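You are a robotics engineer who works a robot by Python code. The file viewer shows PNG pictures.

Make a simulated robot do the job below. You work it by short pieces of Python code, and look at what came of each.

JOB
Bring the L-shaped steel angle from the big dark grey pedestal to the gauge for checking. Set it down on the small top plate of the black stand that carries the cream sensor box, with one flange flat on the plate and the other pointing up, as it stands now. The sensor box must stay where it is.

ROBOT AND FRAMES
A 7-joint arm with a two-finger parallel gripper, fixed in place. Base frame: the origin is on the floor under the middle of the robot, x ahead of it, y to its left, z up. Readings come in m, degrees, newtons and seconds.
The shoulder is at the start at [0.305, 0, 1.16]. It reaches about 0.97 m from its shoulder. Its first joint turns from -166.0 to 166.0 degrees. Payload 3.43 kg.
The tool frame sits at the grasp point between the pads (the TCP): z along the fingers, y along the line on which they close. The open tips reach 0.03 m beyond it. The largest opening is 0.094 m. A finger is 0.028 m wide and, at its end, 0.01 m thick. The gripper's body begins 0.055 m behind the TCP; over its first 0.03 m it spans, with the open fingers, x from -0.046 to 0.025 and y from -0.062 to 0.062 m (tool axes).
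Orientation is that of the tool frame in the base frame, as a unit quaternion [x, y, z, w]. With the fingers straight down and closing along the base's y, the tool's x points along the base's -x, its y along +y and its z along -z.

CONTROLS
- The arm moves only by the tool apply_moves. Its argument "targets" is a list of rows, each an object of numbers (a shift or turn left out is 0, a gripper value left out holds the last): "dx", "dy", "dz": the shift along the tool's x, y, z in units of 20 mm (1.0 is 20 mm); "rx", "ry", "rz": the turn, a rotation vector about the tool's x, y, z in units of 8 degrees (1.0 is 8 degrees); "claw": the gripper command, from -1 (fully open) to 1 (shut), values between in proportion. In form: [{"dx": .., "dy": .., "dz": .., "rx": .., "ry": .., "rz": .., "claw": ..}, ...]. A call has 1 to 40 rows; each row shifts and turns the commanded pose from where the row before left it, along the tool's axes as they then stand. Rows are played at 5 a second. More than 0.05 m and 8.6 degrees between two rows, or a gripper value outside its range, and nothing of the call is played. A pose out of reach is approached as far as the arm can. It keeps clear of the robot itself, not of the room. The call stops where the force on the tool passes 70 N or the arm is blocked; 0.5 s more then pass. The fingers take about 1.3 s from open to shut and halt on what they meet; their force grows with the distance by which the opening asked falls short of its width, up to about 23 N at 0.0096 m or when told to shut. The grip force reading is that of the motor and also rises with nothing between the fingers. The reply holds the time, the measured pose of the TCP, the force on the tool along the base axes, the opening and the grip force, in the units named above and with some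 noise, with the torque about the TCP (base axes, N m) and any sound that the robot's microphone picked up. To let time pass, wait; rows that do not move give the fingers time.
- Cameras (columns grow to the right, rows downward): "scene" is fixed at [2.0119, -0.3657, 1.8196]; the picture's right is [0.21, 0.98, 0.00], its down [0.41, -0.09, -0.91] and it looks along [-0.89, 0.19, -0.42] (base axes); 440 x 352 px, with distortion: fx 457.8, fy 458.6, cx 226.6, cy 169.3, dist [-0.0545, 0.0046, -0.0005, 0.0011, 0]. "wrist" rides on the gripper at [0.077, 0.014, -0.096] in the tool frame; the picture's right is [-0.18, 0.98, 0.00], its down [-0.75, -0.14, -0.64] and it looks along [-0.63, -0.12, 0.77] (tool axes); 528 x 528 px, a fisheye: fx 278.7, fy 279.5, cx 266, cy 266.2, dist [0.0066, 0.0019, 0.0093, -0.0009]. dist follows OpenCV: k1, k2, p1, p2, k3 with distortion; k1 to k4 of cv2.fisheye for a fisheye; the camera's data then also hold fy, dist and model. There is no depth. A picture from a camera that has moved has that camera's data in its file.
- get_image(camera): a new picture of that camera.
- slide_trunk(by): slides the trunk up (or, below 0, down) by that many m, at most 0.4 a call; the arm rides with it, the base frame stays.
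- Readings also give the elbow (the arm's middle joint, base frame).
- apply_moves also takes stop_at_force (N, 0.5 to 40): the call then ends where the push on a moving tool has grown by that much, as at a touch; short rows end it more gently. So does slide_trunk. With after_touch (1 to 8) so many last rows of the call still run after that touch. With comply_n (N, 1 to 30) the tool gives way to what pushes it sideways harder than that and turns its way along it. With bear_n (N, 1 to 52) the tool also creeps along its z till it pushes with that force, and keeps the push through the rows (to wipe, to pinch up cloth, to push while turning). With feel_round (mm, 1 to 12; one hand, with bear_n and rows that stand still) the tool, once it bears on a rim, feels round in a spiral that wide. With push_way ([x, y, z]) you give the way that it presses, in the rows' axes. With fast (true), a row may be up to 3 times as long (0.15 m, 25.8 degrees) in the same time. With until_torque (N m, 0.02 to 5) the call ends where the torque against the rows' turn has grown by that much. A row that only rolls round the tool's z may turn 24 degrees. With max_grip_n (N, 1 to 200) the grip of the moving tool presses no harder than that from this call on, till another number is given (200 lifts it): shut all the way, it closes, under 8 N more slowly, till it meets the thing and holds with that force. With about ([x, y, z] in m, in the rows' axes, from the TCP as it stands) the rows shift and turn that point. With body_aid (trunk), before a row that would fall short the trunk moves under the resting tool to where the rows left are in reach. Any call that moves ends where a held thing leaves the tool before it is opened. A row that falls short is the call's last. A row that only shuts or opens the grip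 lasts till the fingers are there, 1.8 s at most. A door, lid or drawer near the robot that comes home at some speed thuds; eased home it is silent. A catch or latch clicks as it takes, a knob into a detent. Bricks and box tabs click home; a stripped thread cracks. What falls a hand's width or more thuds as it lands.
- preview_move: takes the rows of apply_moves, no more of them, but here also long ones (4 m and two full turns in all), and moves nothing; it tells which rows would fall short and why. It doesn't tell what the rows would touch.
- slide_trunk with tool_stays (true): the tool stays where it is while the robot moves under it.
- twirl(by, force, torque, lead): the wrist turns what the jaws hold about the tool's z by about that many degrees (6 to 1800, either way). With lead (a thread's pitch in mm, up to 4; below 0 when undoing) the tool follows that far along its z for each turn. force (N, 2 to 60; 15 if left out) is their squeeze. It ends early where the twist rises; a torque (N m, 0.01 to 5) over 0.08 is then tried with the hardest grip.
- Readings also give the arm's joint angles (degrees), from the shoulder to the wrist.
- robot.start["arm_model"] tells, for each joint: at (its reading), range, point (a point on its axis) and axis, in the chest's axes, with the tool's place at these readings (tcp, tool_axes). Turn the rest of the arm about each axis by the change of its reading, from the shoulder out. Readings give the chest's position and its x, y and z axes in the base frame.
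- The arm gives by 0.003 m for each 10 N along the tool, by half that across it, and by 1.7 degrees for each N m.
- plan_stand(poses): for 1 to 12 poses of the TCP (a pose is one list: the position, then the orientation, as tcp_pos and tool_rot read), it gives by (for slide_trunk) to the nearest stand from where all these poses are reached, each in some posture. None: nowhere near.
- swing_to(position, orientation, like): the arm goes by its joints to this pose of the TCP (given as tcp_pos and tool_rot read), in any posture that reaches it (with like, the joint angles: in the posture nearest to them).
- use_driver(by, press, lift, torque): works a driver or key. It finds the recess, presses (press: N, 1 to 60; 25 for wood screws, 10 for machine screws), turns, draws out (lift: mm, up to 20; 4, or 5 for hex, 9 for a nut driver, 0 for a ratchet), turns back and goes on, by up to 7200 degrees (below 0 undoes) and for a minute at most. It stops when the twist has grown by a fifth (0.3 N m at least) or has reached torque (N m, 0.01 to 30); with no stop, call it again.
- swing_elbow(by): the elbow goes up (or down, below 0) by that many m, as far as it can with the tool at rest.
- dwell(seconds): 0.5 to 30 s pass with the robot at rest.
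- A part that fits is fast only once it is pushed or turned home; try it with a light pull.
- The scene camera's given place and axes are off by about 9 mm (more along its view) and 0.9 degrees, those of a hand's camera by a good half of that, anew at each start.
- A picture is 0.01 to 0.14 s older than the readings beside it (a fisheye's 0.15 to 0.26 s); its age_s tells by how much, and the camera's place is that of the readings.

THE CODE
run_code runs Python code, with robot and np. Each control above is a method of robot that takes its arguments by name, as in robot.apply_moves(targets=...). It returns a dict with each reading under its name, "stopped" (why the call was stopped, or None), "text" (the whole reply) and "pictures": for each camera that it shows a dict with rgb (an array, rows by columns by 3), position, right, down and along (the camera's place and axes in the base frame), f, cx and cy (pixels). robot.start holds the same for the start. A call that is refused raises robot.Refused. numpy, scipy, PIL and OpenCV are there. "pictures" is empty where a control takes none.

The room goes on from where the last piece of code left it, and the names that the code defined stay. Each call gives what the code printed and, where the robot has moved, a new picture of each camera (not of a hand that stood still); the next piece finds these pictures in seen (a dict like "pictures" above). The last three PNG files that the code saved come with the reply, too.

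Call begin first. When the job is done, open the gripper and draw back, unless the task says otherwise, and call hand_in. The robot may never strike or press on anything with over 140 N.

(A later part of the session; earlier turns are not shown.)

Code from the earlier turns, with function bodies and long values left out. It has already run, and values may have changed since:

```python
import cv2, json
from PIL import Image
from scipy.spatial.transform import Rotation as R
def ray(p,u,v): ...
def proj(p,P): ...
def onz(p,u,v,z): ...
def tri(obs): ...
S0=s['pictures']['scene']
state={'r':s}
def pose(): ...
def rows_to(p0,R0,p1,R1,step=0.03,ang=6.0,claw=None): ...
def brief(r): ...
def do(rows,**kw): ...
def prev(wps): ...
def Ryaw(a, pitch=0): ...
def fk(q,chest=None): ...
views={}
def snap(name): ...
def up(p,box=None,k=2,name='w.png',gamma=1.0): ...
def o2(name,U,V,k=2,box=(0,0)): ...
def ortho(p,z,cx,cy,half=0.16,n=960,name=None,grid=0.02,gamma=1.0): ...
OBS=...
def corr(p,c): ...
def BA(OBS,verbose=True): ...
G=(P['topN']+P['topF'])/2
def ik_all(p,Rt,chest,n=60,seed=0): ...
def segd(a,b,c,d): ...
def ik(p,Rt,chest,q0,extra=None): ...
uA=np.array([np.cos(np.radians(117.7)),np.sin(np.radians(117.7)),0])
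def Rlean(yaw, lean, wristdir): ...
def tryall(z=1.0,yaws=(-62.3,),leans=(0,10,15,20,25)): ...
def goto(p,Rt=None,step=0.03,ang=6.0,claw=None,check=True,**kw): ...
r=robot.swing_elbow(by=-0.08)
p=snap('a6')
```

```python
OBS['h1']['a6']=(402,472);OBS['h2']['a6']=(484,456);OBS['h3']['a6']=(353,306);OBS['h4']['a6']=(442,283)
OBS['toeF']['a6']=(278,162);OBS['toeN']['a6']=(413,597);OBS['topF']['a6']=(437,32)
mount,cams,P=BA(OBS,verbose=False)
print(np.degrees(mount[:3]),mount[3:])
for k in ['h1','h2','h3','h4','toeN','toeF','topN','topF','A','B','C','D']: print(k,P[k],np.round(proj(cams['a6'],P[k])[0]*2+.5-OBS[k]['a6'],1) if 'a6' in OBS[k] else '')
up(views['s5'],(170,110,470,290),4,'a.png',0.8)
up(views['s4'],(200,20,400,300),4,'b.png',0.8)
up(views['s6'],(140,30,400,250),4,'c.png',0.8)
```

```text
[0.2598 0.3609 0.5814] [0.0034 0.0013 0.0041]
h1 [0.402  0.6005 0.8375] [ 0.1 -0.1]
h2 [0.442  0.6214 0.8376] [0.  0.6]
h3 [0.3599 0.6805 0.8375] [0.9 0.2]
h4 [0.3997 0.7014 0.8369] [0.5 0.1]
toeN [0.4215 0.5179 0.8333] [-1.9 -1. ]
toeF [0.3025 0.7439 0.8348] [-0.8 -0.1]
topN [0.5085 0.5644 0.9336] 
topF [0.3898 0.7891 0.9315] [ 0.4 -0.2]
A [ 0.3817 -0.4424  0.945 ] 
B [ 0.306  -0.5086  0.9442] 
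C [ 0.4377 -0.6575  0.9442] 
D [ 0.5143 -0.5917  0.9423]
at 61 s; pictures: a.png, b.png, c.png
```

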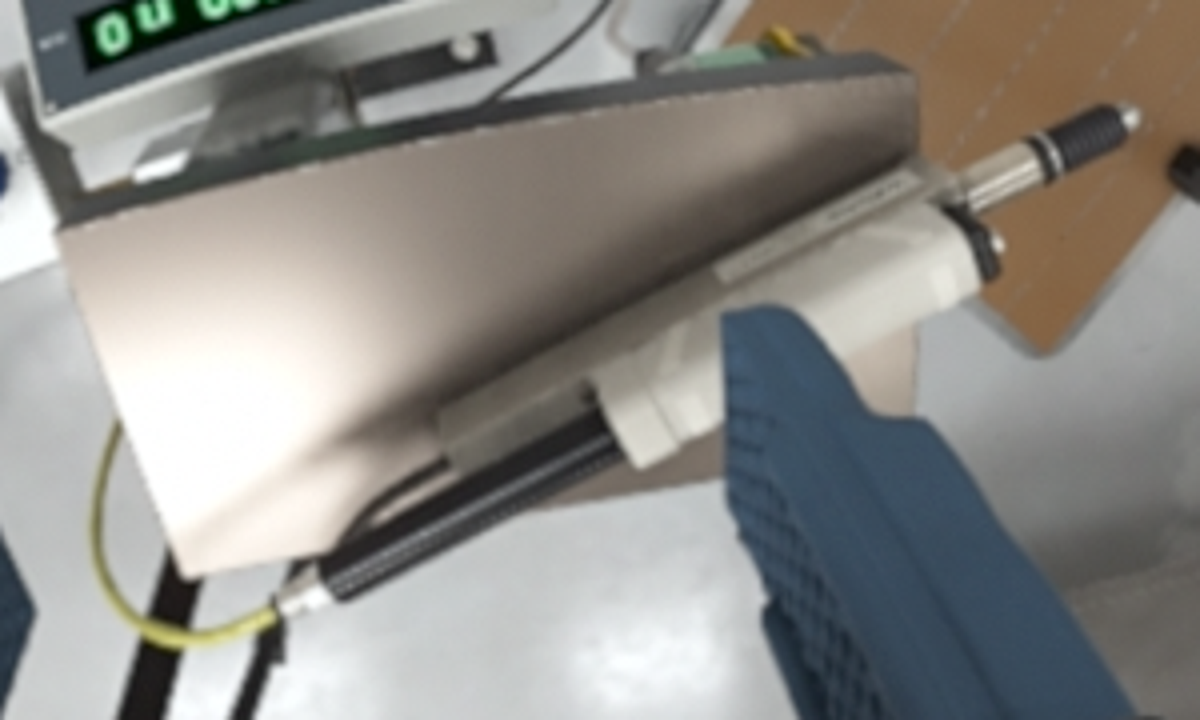

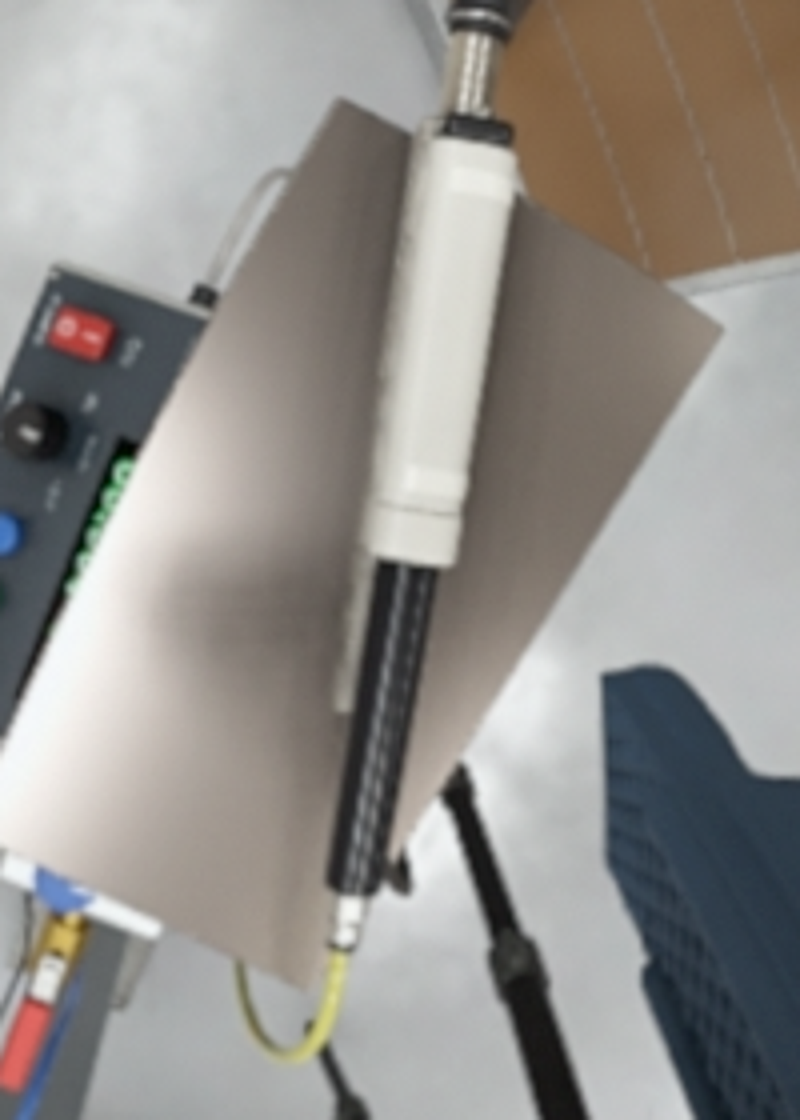

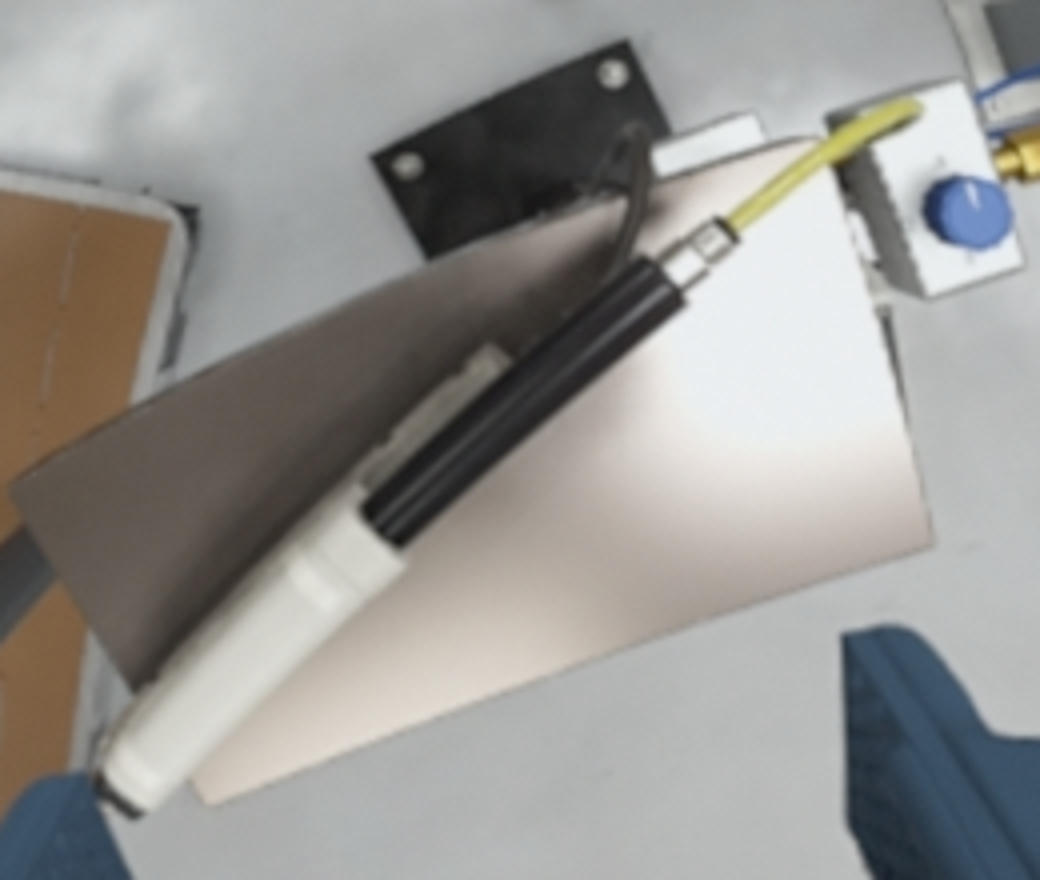

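```python
zp=0.944
def o4(n,U,V,box): return (cams[n],(U+.5)/4-.5+box[0],(V+.5)/4-.5+box[1])
b5=(170,110);b4=(200,20);b6=(140,30)
e1=onz(*o4('s5',437,412,b5),zp); e2=onz(*o4('s5',914,153,b5),zp); e3=onz(*o4('s5',700,272,b5),zp)
print(e1,e2,e3,np.degrees(np.arctan2(*(e1-e2)[[1,0]])))
print('s4',onz(*o4('s4',334,708,b4),zp),onz(*o4('s4',415,135,b4),zp))
d=(e1-e2)/np.linalg.norm(e1-e2); n=np.array([d[1],-d[0],0]); print(d,n)
def sl(X): return np.array([(X-e1)@d,(X-e1)@n,X[2]-zp])
for k in ['A','B','C','D','tip','tail']: print(k,sl(P[k]))
X,er=tri([o4('s5',641,468,b5),o4('s4',378,560,b4),o4('s6',403,555,b6)]);print('cream top end',sl(X),er)
X,er=tri([o4('s5',333,580,b5),o4('s4',352,890,b4),o4('s6',666,278,b6)]);print('black end',sl(X),er)
# hose: match s5 curve points to the s4 curve
c5=[(230,636),(180,640),(140,625),(108,585),(97,530),(103,470),(118,425)]
c4=np.array([(340,955),(333,1010),(318,1043),(295,1057),(272,1048),(252,1020),(238,962)],float)
t=np.linspace(0,6,200); c4i=np.stack([np.interp(t,range(7),c4[:,i]) for i in (0,1)],1)
c6=np.array([(735,225),(790,182),(850,140),(890,115),(918,105)],float)
for u in c5:
    o,dd=ray(*o4('s5',*u,b5)); L=np.linspace(0.1,0.5,400); X=o+L[:,None]*dd
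    uv=(proj(cams['s4'],X)-b4+.5)*4-.5
    D=np.linalg.norm(uv[:,None]-c4i[None],axis=2).min(1)
    idx=[i for i in range(1,399) if D[i]<D[i-1] and D[i]<=D[i+1] and D[i]<8]
    print(u,[(sl(X[i]).round(3),((proj(cams['s6'],X[i])[0]-b6+.5)*4).round()) for i in idx])
```

```text
[ 0.4382 -0.5572  0.944 ] [ 0.3213 -0.4965  0.944 ] [ 0.375  -0.5227  0.944 ] -27.436916164454377
s4 [ 0.4409 -0.5599  0.944 ] [ 0.319  -0.4962  0.944 ]
[ 0.8875 -0.4608  0.    ] [-0.4608 -0.8875  0.    ]
A [-0.1031 -0.0758  0.001 ]
B [-0.1397  0.0178  0.0002]
C [0.0458 0.0893 0.0002]
D [ 0.0834 -0.0045 -0.0017]
tip [-0.1843 -0.0091  0.0175]
tail [ 0.0501 -0.0062  0.0354]
cream top end [-0.039  -0.0031  0.053 ] [array([-4. , -2.7]), array([5.1, 2.6]), array([-2.1,  4.3])]
black end [ 0.0347 -0.0067  0.035 ] [array([-0.1,  0. ]), array([ 0.8, -0.4]), array([1. , 0.3])]
(230, 636) [(array([0.043, 0.016, 0.072]), array([831., 378.])), (array([ 0.065, -0.006,  0.035]), array([795., 184.]))]
(180, 640) [(array([0.063, 0.011, 0.055]), array([875., 269.])), (array([ 0.081, -0.005,  0.027]), array([852., 140.]))]
(140, 625) [(array([ 0.092, -0.   ,  0.018]), array([896., 126.]))]
(108, 585) [(array([ 0.113, -0.001, -0.015]), array([913.,  77.])), (array([ 0.119, -0.005, -0.023]), array([908.,  52.]))]
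(97, 530) [(array([ 0.11 ,  0.01 , -0.028]), array([915., 122.])), (array([ 0.16 , -0.021, -0.106]), array([883., -41.]))]
(103, 470) [(array([ 0.112,  0.015, -0.057]), array([891., 135.]))]
(118, 425) []
at 61 s; pictures: none, as the robot has not moved
```

```python
LEAN=13
G=(P['topN']+P['topF'])/2
hc=np.mean([P[k] for k in ['h1','h2','h3','h4']],0)
print(G,(G-hc)@uA)
yawA=np.degrees(np.arctan2(*(P['topN']-P['topF'])[[1,0]])); print(yawA)
RL=lambda y: Rlean(y,LEAN,y)
r=goto(np.array([G[0],G[1],1.0]),RL(-62.25))
T=e1+0.027*d+0.0205*n
print(T)
def prevs(wps,step=0.05,ang=8):
    p0,R0=pose(); rows=[]
    for p,Rt in wps:
        rows+=rows_to(p0,R0,p,Rt,step,ang); p0,R0=np.array(p,float),Rt
    print(len(rows),robot.preview_move(targets=rows)['text'])
carry=[((0.53,0.58,1.02),RL(-40)),((0.62,0.40,1.08),RL(-27.4)),((0.66,0.1,1.12),RL(-27.4)),((0.62,-0.28,1.14),RL(-27.4)),((T[0],T[1],1.14),RL(-27.4))]
prevs(carry+[((T[0],T[1],1.01),RL(-27.4))],0.055)
```

```text
[0.4491 0.6767 0.9326] 0.00040586077039455714
-62.16135129940178
{'stopped': None, 'time_s': 62.0, 'tcp_pos': [0.4497, 0.6776, 1.0], 'tool_rot': [0.514, 0.85, 0.059, -0.1], 'ft_force': [0.1, 0.0, 0.1], 'moment': [0.04, -0.02, -0.02], 'grip_width': 0.0942, 'gripper_force': 0.1, 'joint angles': [-72.9, 45.6, -4.6, 69.2, 12.4, -104.3, 142.8], 'elbow': [0.3963, 0.3018, 1.0899]}
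  err mm [0.6 0.9 0. ] deg [ 0.23  0.28 -0.06]
[ 0.4527 -0.5878  0.944 ]
30 every row is in reach
at 62 s; pictures: scene, wrist
```

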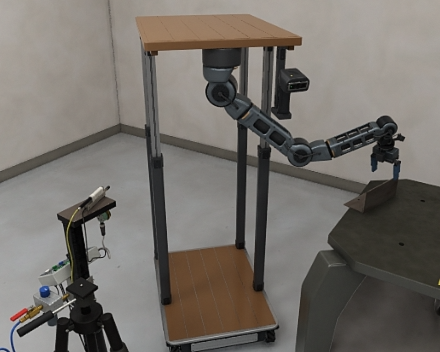

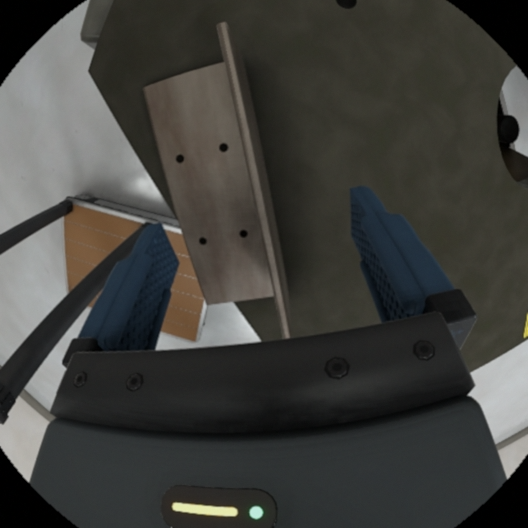

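```python
r=do([dict(claw=0.1)])
r=robot.slide_trunk(by=-0.07,stop_at_force=8); state['r']=r; brief(r)
def cam(name): 
    return corr(snap(name),mount)
c=cam('g1')
def overlay(c,segs,name='w.png',k=2,gamma=0.7,box=None):
    im=c['rgb']; off=np.array([0,0])
    if box: im=im[box[1]:box[3],box[0]:box[2]]; off=np.array(box[:2])
    im=cv2.resize((255*(im/255.)**gamma).astype(np.uint8),None,fx=k,fy=k,interpolation=cv2.INTER_CUBIC)
    for a,b,col in segs:
        t=np.linspace(0,1,30)[:,None]; uv=(proj(c,np.array(a)+(np.array(b)-np.array(a))*t)-off+.5)*k-.5
        cv2.polylines(im,[np.round(uv*8).astype(np.int32)],False,col,1,cv2.LINE_AA,3)
    Image.fromarray(im).save(name)
p0,R0=pose()
overlay(c,[(P['topN'],P['topF'],(255,0,0)),(P['toeN'],P['toeF'],(255,0,0)),(p0,p0+R0.apply([0,0,0.03]),(0,255,0)),(p0+R0.apply([0,-.02,0.03]),p0+R0.apply([0,.02,0.03]),(0,255,0))])
```

```text
{'stopped': None, 'time_s': 63.2, 'tcp_pos': [0.45, 0.6771, 1.0009], 'tool_rot': [0.513, 0.851, 0.058, -0.096], 'ft_force': [0.6, -1.0, -0.7], 'moment': [0.01, 0.02, 0.02], 'grip_width': 0.0425, 'gripper_force': 0.0, 'joint angles': [-72.9, 45.8, -4.7, 68.8, 12.2, -104.3, 142.8], 'elbow': [0.3965, 0.3027, 1.0907]}
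{'stopped': None, 'time_s': 68.3, 'tcp_pos': [0.4498, 0.6781, 0.9292], 'tool_rot': [0.513, 0.851, 0.058, -0.096], 'ft_force': [1.2, 0.8, 0.0], 'moment': [-0.04, 0.0, 0.01], 'grip_width': 0.0425, 'gripper_force': 0.1, 'joint angles': [-72.9, 45.7, -4.7, 68.8, 12.2, -104.2, 142.8], 'elbow': [0.3938, 0.3025, 1.0227]}
at 69 s; pictures: scene, wrist, w.png
```

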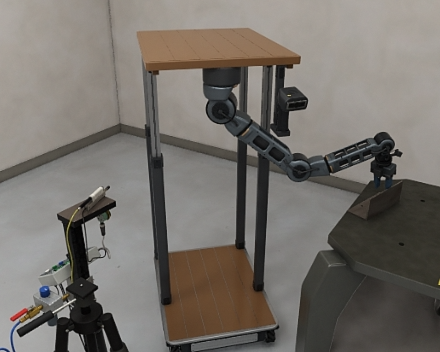

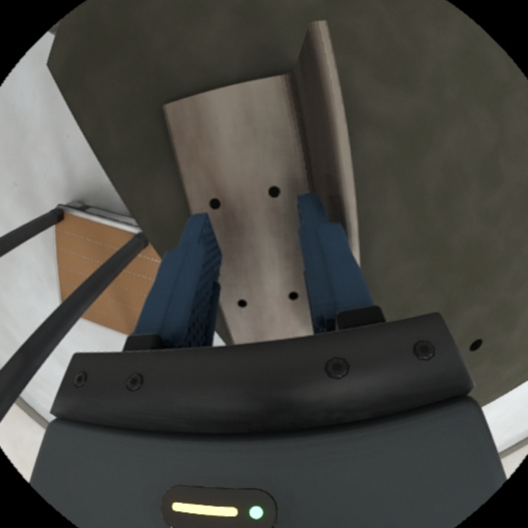

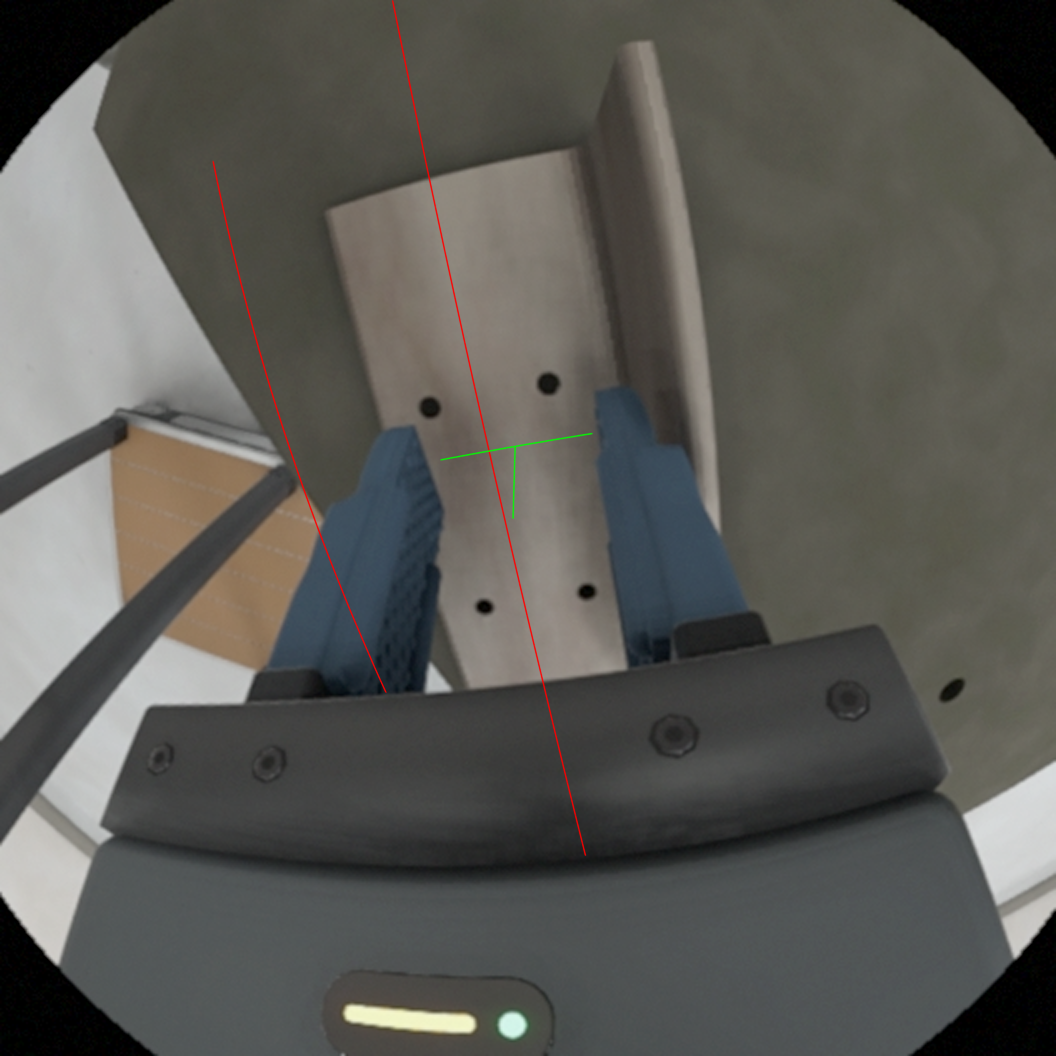

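```python
print(state['r']['text'])
for k,uv in {'h1':(485,607),'h2':(587,592),'h3':(430,407),'h4':(548,384)}.items():
    X=onz(*o2(c,*uv),0.8374); print(k,X,X-P[k])
print('pedestal hole',proj(c,P['ph1'])*2+.5)
r=robot.slide_trunk(by=0.07,stop_at_force=8); state['r']=r; brief(r)
c2=cam('g2')
overlay(c2,[(P['topN'],P['topF'],(255,0,0)),(P['toeN'],P['toeF'],(255,0,0))])
S2=robot.get_image(camera='scene')['pictures']['scene']
Image.fromarray(np.hstack([cv2.resize(x['rgb'][150:290,310:440],None,fx=4,fy=4,interpolation=cv2.INTER_CUBIC) for x in (S0,S2)])).save('a.png')
```

```text
time_s: 68.3
tcp_pos: [0.4498, 0.6781, 0.9292]
tool_rot: [0.513, 0.851, 0.058, -0.096]
ft_force: [1.2, 0.8, 0.0]
moment: [-0.04, 0.0, 0.01]
grip_width: 0.0425
gripper_force: 0.1
joint angles: [-72.9, 45.7, -4.7, 68.8, 12.2, -104.2, 142.8]
elbow: [0.3938, 0.3025, 1.0227]
trunk travel left (down, up): [-0.388, 0.102]
chest position: [0.3071, 0.0025, 1.272]
chest axes: [[1.0, 0.0, -0.0012], [0.0, 1.0, -0.0013], [0.0012, 0.0013, 1.0]]
h1 [0.4569 0.5898 0.8374] [ 0.0549 -0.0107 -0.0001]
h2 [0.4962 0.6109 0.8374] [ 0.0543 -0.0105 -0.0002]
h3 [0.4144 0.6688 0.8374] [ 0.0545 -0.0117 -0.0001]
h4 [0.4536 0.6897 0.8374] [ 0.0539 -0.0118  0.0005]
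pedestal hole [[950.9038 693.4461]]
{'stopped': None, 'time_s': 73.8, 'tcp_pos': [0.4496, 0.6773, 1.0003], 'tool_rot': [0.513, 0.851, 0.058, -0.096], 'ft_force': [0.9, 0.5, 0.1], 'moment': [0.02, -0.01, -0.02], 'grip_width': 0.0425, 'gripper_force': 0.1, 'joint angles': [-72.6, 45.9, -5.2, 69.0, 12.5, -104.5, 143.0], 'elbow': [0.3971, 0.3029, 1.0885]}
at 74 s; pictures: scene, wrist, w.png, a.png
```

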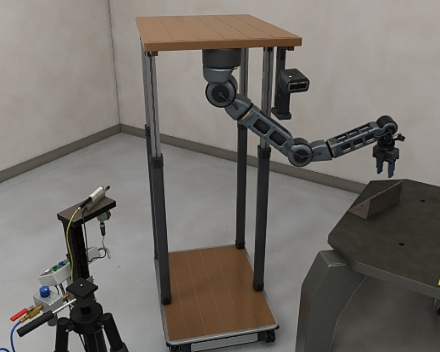

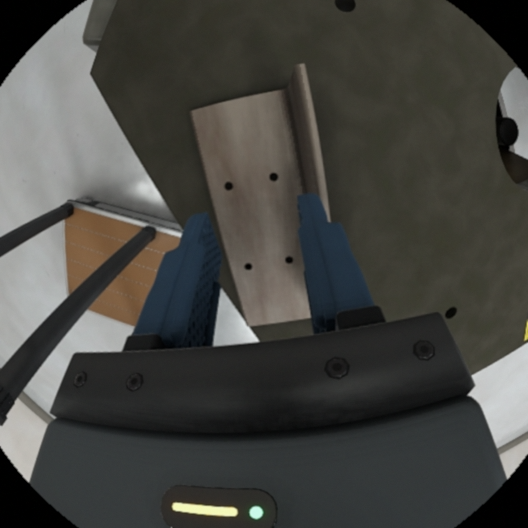

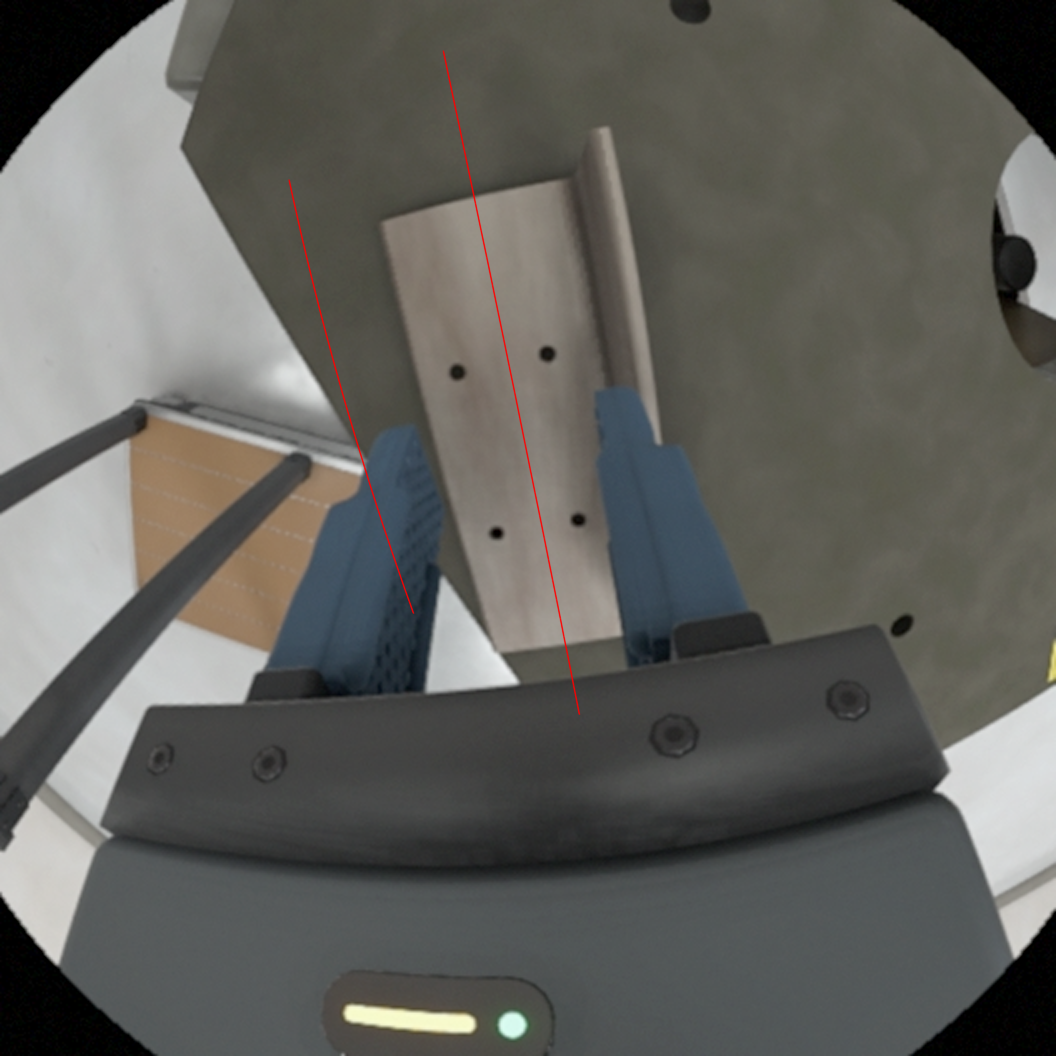

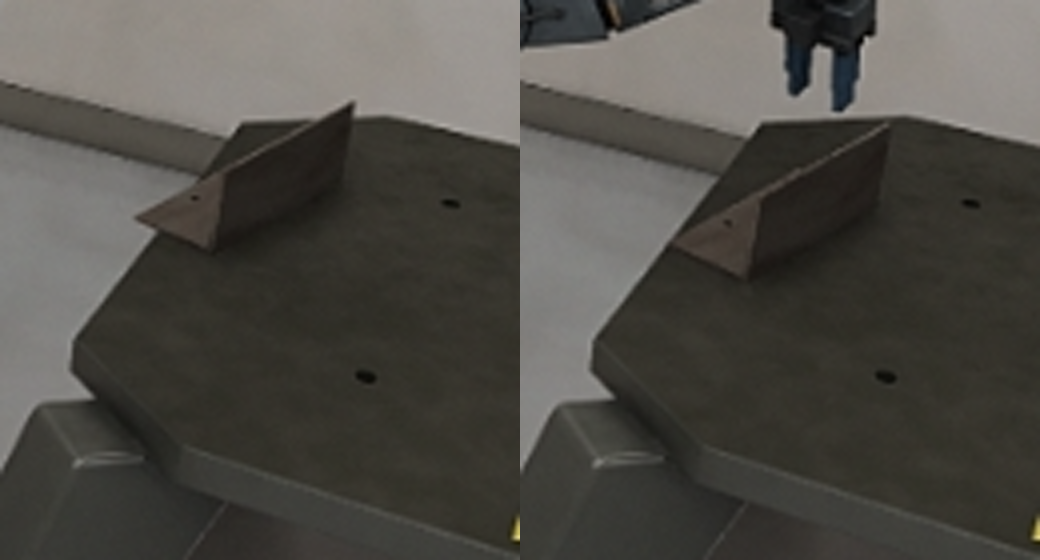

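```python
H0=np.array([P[k] for k in ['h1','h2','h3','h4']])
def fit2d(A,B):
    a=A[:,:2]-A[:,:2].mean(0); b=B[:,:2]-B[:,:2].mean(0)
    th=np.arctan2((a[:,0]*b[:,1]-a[:,1]*b[:,0]).sum(),(a*b).sum())
    Rz=R.from_euler('z',th); t=B.mean(0)-Rz.apply(A.mean(0)); return Rz,t,np.degrees(th)
def dark(c,U,V,rad=6):
    u,v=(U+.5)/2-.5,(V+.5)/2-.5
    g=c['rgb'].astype(float).mean(2)
    for _ in range(2):
        x0,y0=int(round(u))-rad,int(round(v))-rad
        w=g[y0:y0+2*rad+1,x0:x0+2*rad+1]; w=np.clip((np.median(w)+w.min())/2+5-w,0,None)
        yy,xx=np.mgrid[:2*rad+1,:2*rad+1]; u=x0+(w*xx).sum()/w.sum(); v=y0+(w*yy).sum()/w.sum()
    return u,v
for cc,uvs in ((c,[(485,607),(587,592),(430,407),(548,384)]),(c2,[(497,533),(578,520),(457,372),(547,354)])):
    H1=np.array([onz(cc,*dark(cc,*uv),0.8374) for uv in uvs])
    Rz,t,th=fit2d(H0,H1); G2=Rz.apply(G)+t; print(G2,th)
yawG=-62.25+th
for lean in (0,4,7,10):
    print(lean,end=' '); prevs([((G2[0],G2[1],1.0),Rlean(yawG,lean,yawG))],0.02,4)
```

```text
[0.503  0.6661 0.9326] 0.5153994683135129
[0.5026 0.6656 0.9326] 0.4584156950895074
0 4 every row is in reach
4 3 every row is in reach
7 3 every row is in reach
10 3 every row is in reach
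at 74 s; pictures: scene, wrist
```

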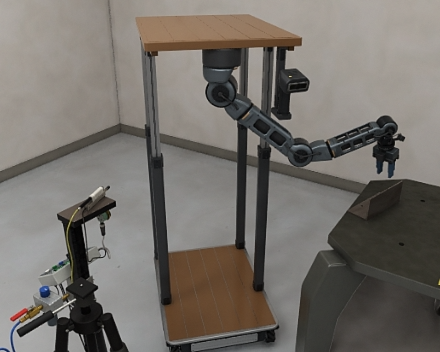

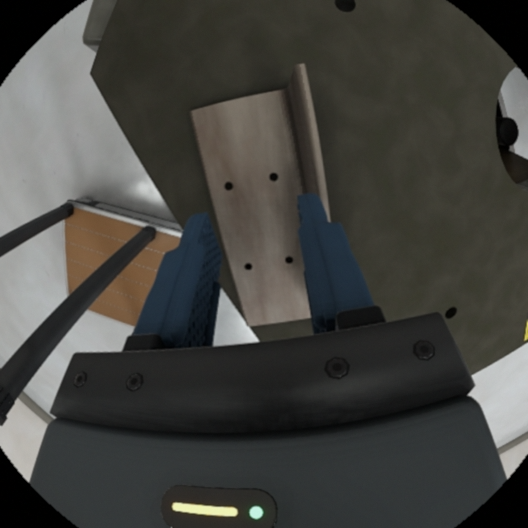

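```python
LEAN=5
G2=np.array([0.5028,0.6658,0.9326])
r=goto(np.array([G2[0],G2[1],1.0]),RL(yawG),step=0.02,ang=4,claw=-0.1)
prevs([((0.56,0.56,1.02),RL(-40)),((0.62,0.40,1.08),RL(-27.4)),((0.66,0.1,1.12),RL(-27.4)),((0.62,-0.28,1.14),RL(-27.4)),((T[0],T[1],1.14),RL(-27.4)),((T[0],T[1],1.01),RL(-27.4))],0.055)
r=robot.slide_trunk(by=-0.028,stop_at_force=8); state['r']=r; brief(r)
c=cam('g3'); p0,R0=pose()
PA={k:Rz.apply(P[k])+t for k in ['topN','topF','toeN','toeF','h1','h2','h3','h4']}
overlay(c,[(PA['topN'],PA['topF'],(255,0,0)),(PA['toeN'],PA['toeF'],(255,0,0)),(p0,p0+R0.apply([0,0,0.03]),(0,255,0)),(p0+R0.apply([0,-.02,0.03]),p0+R0.apply([0,.02,0.03]),(0,255,0))])
```

```text
{'stopped': None, 'time_s': 77.5, 'tcp_pos': [0.5023, 0.6661, 1.0003], 'tool_rot': [0.513, 0.857, 0.023, -0.039], 'ft_force': [-0.5, 0.1, -0.8], 'moment': [-0.02, -0.03, -0.01], 'grip_width': 0.0514, 'gripper_force': 0.0, 'joint angles': [-99.5, 65.7, 67.8, 61.4, -53.1, -94.5, 106.9], 'elbow': [0.277, 0.3751, 1.1884]}
  err mm [-0.5  0.3  0.3] deg [ 0.15  0.12 -0.02]
30 would fall short: row 9, 10, 11, 12, 13, 14, 15, 16, 17, 18, 19, 20, 21, 22, 23, 24, 25, 26, 27, 28, 29, 30 (row 9: the arm would meet the robot's body; short by 0.025 m and 0.0 degrees; another posture of the arm reaches the last pose; with body_aid the robot looks for a place from which the rows are in reach)
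{'stopped': None, 'time_s': 80.0, 'tcp_pos': [0.504, 0.6656, 0.9721], 'tool_rot': [0.513, 0.857, 0.023, -0.04], 'ft_force': [0.1, 0.8, 0.2], 'moment': [-0.02, -0.01, 0.02], 'grip_width': 0.0514, 'gripper_force': 0.0, 'joint angles': [-99.5, 65.9, 68.3, 61.4, -53.5, -94.3, 106.7], 'elbow': [0.278, 0.3755, 1.1627]}
at 80 s; pictures: scene, wrist, w.png
```

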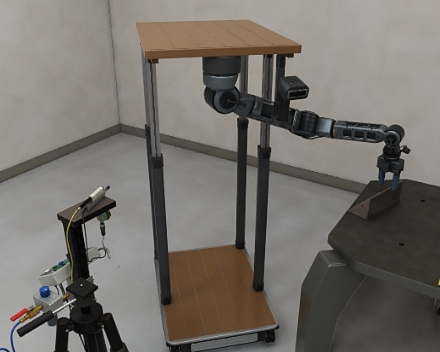

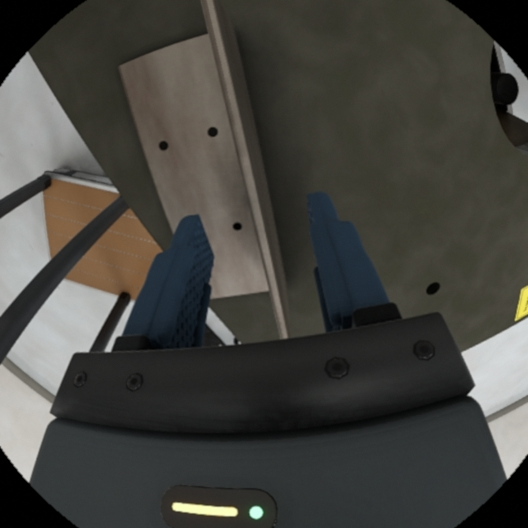

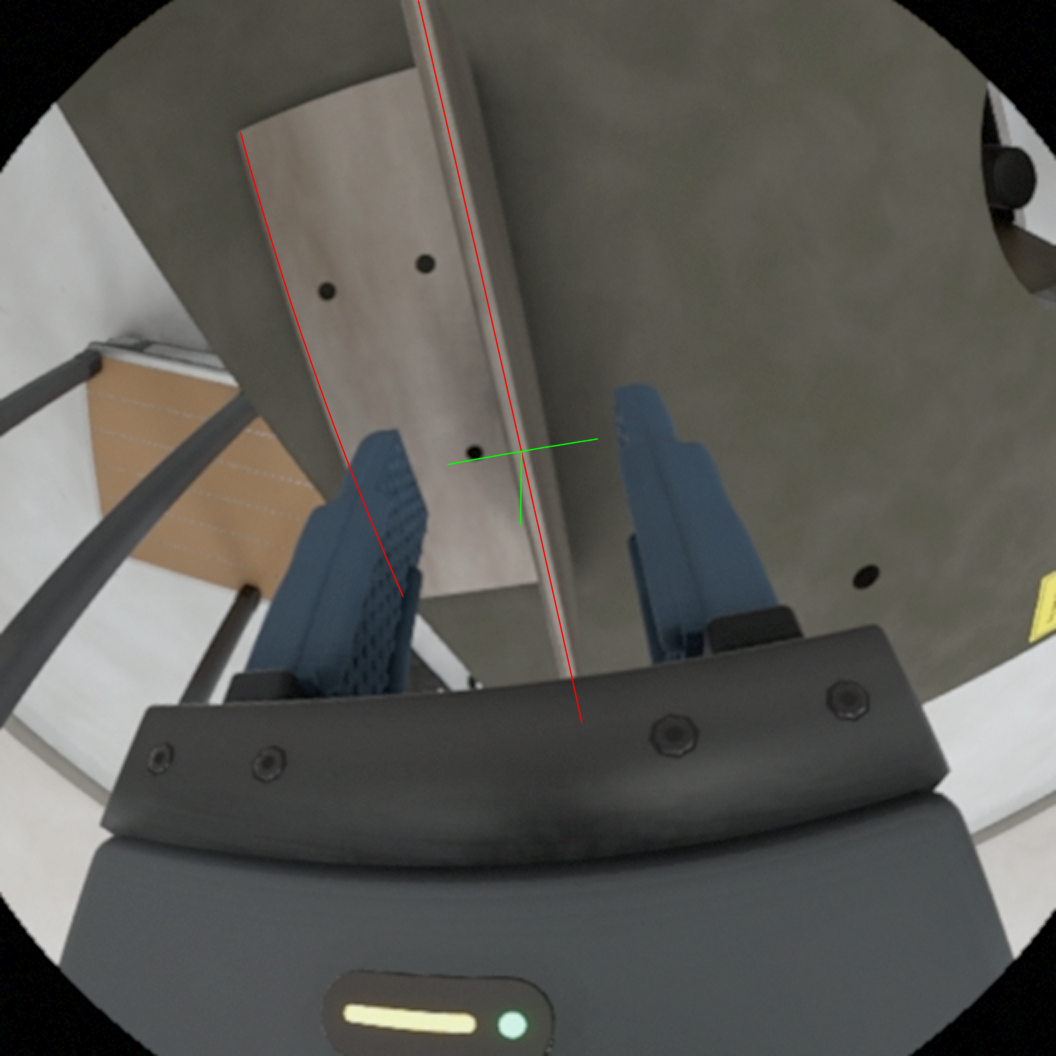

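```python
r=robot.slide_trunk(by=0.06); state['r']=r; brief(r); print(r['chest position'])
r=goto(np.array([0.54,0.58,1.02]),Rlean(-50,12,-62),step=0.03,ang=6)
r=robot.swing_elbow(by=-0.25); state['r']=r; brief(r)
prevs([((0.60,0.48,1.02),Rlean(-50,12,-62))],0.03)
```

```text
{'stopped': None, 'time_s': 81.8, 'tcp_pos': [0.5039, 0.6662, 1.033], 'tool_rot': [0.513, 0.857, 0.023, -0.04], 'ft_force': [0.4, 0.4, 0.1], 'moment': [0.03, 0.02, 0.02], 'grip_width': 0.0514, 'gripper_force': 0.1, 'joint angles': [-99.7, 66.1, 68.6, 61.7, -53.8, -94.3, 106.4], 'elbow': [0.2798, 0.3716, 1.2218]}
[0.3072, 0.0019, 1.3708]
{'stopped': None, 'time_s': 83.0, 'tcp_pos': [0.5388, 0.5806, 1.0198], 'tool_rot': [0.42, 0.902, 0.062, -0.084], 'ft_force': [-0.7, -0.9, 0.6], 'moment': [0.02, -0.03, -0.02], 'grip_width': 0.0514, 'gripper_force': 0.1, 'joint angles': [-103.5, 58.0, 72.2, 84.6, -43.3, -101.8, 80.4], 'elbow': [0.2563, 0.3487, 1.1711]}
  err mm [-1.2  0.6 -0.2] deg [-0.07  0.09  0.08]
{'stopped': None, 'time_s': 84.8, 'tcp_pos': [0.5396, 0.5792, 1.0201], 'tool_rot': [0.421, 0.901, 0.061, -0.082], 'ft_force': [0.1, 0.1, 0.4], 'moment': [0.01, 0.02, 0.01], 'grip_width': 0.0514, 'gripper_force': 0.0, 'joint angles': [-75.8, 37.4, 16.7, 84.3, -0.3, -113.8, 111.8], 'elbow': [0.3835, 0.263, 1.0768]}
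4 every row is in reach
at 85 s; pictures: scene, wrist
```

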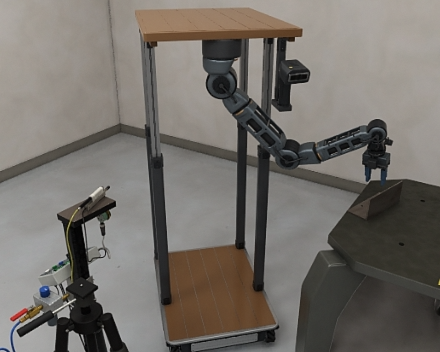

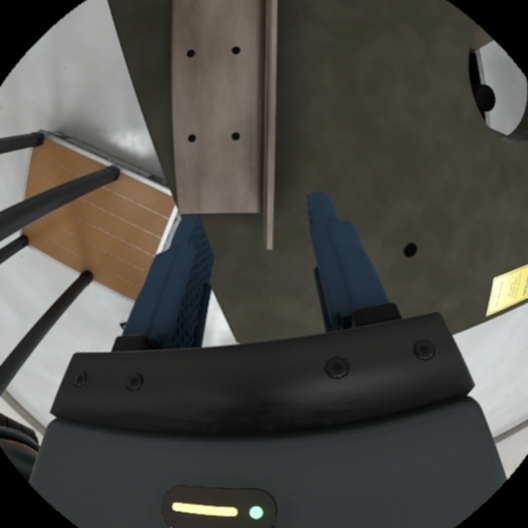

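```python
ch=np.array(state['r']['chest position']); q0=np.array(state['r']['joint angles'])
pt=np.array([0.58,0.55,1.04]); Rt=Rlean(-50,12,-62)
q1,cst=ik(pt,Rt,ch,[-35,55,-55,85,55,-95,140],lambda q,pts:[(q[2]+55)*0.01]); print(q1.round(1),cst)
path=[fk(q0+(q1-q0)*a,ch) for a in np.linspace(0,1,9)]
for x in path: print(x[0].round(3),x[2][3].round(3))
if min(x[0][2] for x in path)>1.0:
    r=robot.swing_to(position=pt.tolist(),orientation=Rt.as_quat().tolist(),like=q1.tolist()); state['r']=r; print(r['text'])
    for lean in (5,8,10,13):
        LEAN=lean; print(lean,end=' '); prevs([((G2[0],G2[1],1.0),RL(yawG))],0.03,6)
```

```text
[ -26.7   48.5  -55.    87.3   47.8 -102.8  141.7] 4.151556355420859e-25
[0.538 0.581 1.023] [0.383 0.265 1.077]
[0.547 0.596 1.049] [0.408 0.265 1.085]
[0.555 0.605 1.071] [0.433 0.262 1.092]
[0.56  0.61  1.085] [0.459 0.255 1.099]
[0.564 0.609 1.091] [0.484 0.245 1.105]
[0.568 0.603 1.09 ] [0.508 0.232 1.111]
[0.572 0.592 1.08 ] [0.531 0.216 1.116]
[0.576 0.574 1.063] [0.553 0.196 1.121]
[0.58 0.55 1.04] [0.573 0.173 1.125]
time_s: 87.5
tcp_pos: [0.5797, 0.5512, 1.0397]
tool_rot: [0.419, 0.902, 0.064, -0.083]
ft_force: [0.3, 0.1, -0.1]
moment: [0.04, 0.05, -0.06]
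grip_width: 0.0514
gripper_force: 0.0
joint angles: [-27.9, 47.7, -53.0, 87.6, 46.3, -103.8, 141.0]
elbow: [0.5686, 0.1766, 1.1192]
trunk travel left (down, up): [-0.49, 0.0]
chest position: [0.3067, 0.002, 1.3735]
chest axes: [[1.0, 0.0, -0.0015], [0.0, 1.0, -0.001], [0.0015, 0.001, 1.0]]
5 5 would fall short: row 5 (row 5: the arm would meet the robot's body; short by 0.009 m and 1.0 degrees; another posture of the arm reaches the last pose; with body_aid the robot looks for a place from which the rows are in reach)
8 5 every row is in reach
10 5 every row is in reach
13 5 every row is in reach
at 88 s; pictures: scene, wrist
```

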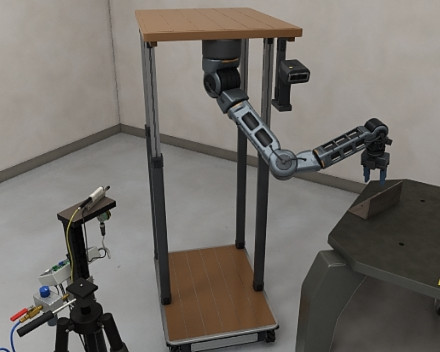

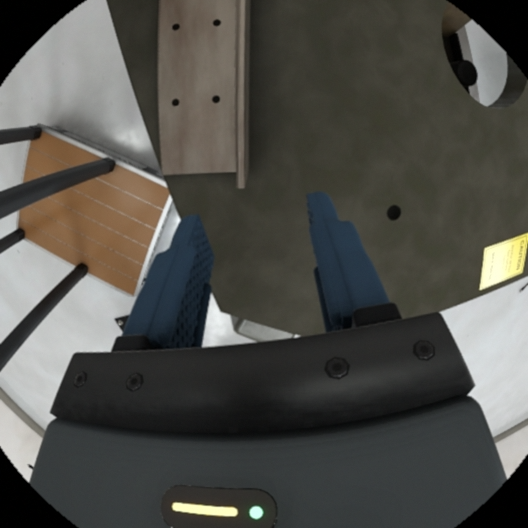

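```python
LEAN=12
r=goto(np.array([G2[0],G2[1],1.0]),RL(yawG),step=0.03,ang=6)
prevs([((0.56,0.56,1.03),RL(-40)),((0.62,0.40,1.08),RL(-27.4)),((0.66,0.1,1.12),RL(-27.4)),((0.62,-0.28,1.14),RL(-27.4)),((T[0],T[1],1.14),RL(-27.4)),((T[0],T[1],1.01),RL(-27.4))],0.055)
c=cam('g4'); p0,R0=pose()
overlay(c,[(PA['topN'],PA['topF'],(255,0,0)),(PA['toeN'],PA['toeF'],(255,0,0)),(p0,p0+R0.apply([0,0,0.03]),(0,255,0)),(p0+R0.apply([0,-.02,0.03]),p0+R0.apply([0,.02,0.03]),(0,255,0))])
```

```text
{'stopped': None, 'time_s': 88.9, 'tcp_pos': [0.5031, 0.6647, 1.0019], 'tool_rot': [0.512, 0.852, 0.052, -0.092], 'ft_force': [-0.7, 0.6, 1.2], 'moment': [0.01, 0.0, 0.01], 'grip_width': 0.0514, 'gripper_force': 0.1, 'joint angles': [-47.8, 53.6, -49.2, 64.2, 44.2, -91.8, 154.6], 'elbow': [0.5062, 0.267, 1.1605]}
  err mm [ 0.3 -1.1  1.9] deg [-0.03  0.35 -0.18]
30 every row is in reach
at 89 s; pictures: scene, wrist, w.png
```

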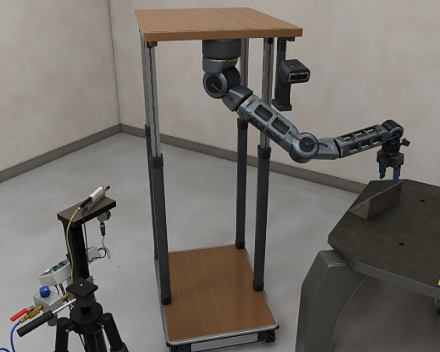

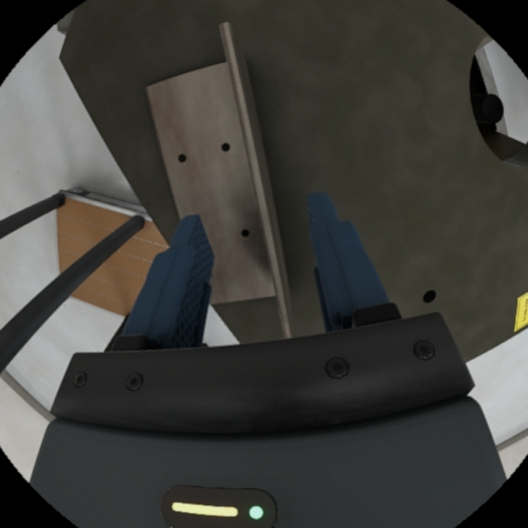

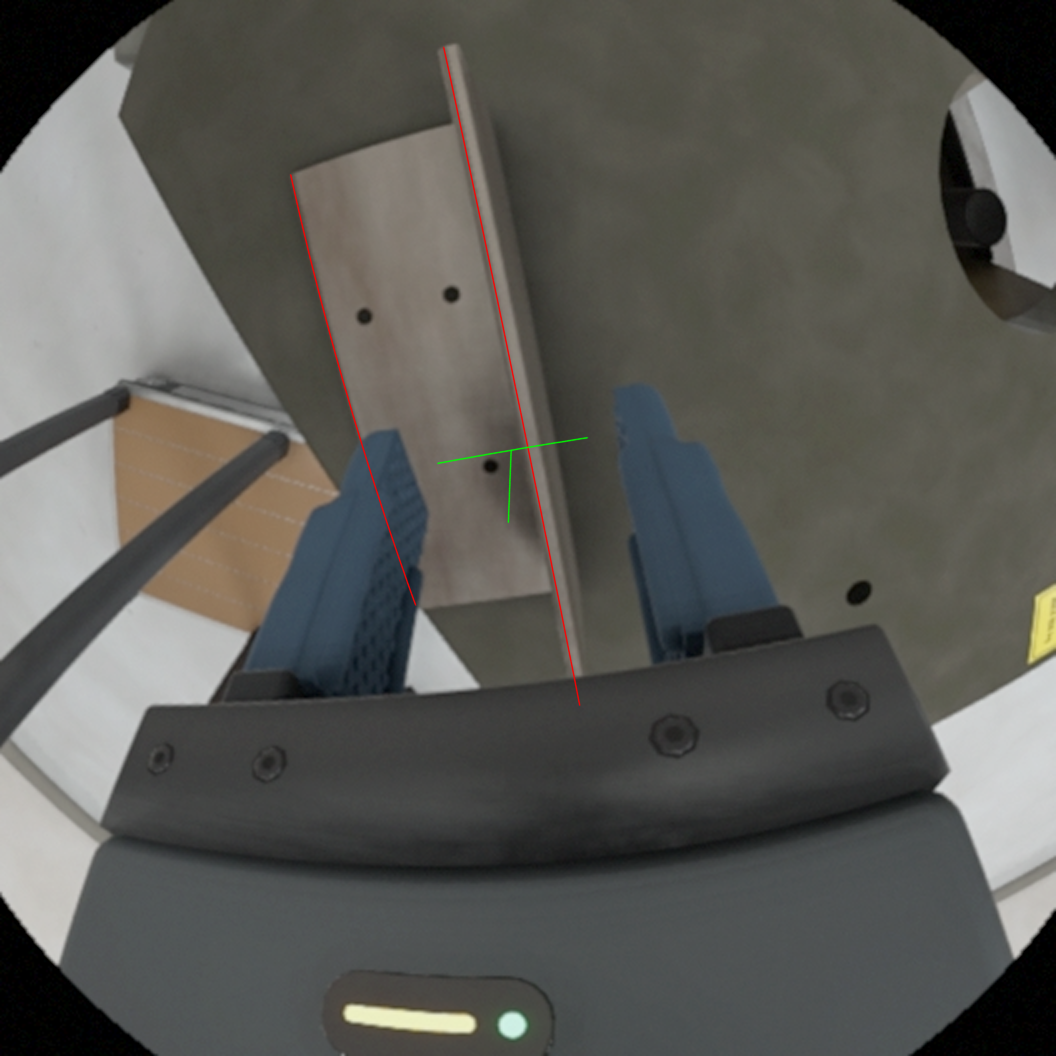

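```python
def meanpose(k=4):
    ps=[];qs=[]
    for i in range(k):
        r=robot.dwell(seconds=0.5); ps.append(r['tcp_pos']); qs.append(r['tool_rot'])
    r=dict(r); r['tcp_pos']=np.mean(ps,0).tolist(); r['tool_rot']=R.from_quat(qs).mean().as_quat().tolist(); state['r']=r
    return pose()
r=robot.slide_trunk(by=-0.06,stop_at_force=8); state['r']=r; brief(r)
c=cam('g5'); p0,R0=meanpose(3); print(p0,(p0-G2))
overlay(c,[(PA['topN'],PA['topF'],(255,0,0)),(PA['toeN'],PA['toeF'],(255,0,0)),(p0,p0+R0.apply([0,0,0.03]),(0,255,0)),(p0+R0.apply([0,-.02,0.03]),p0+R0.apply([0,.02,0.03]),(0,255,0))])
```

```text
{'stopped': None, 'time_s': 93.7, 'tcp_pos': [0.5015, 0.6659, 0.9415], 'tool_rot': [0.512, 0.853, 0.052, -0.092], 'ft_force': [0.1, 0.5, 0.1], 'moment': [-0.01, -0.01, 0.03], 'grip_width': 0.0514, 'gripper_force': 0.1, 'joint angles': [-47.7, 53.4, -49.4, 64.4, 44.1, -91.5, 154.6], 'elbow': [0.5102, 0.2695, 1.0965]}
[0.5017 0.6659 0.9416] [-0.0011  0.0001  0.009 ]
at 96 s; pictures: scene, wrist, w.png
```

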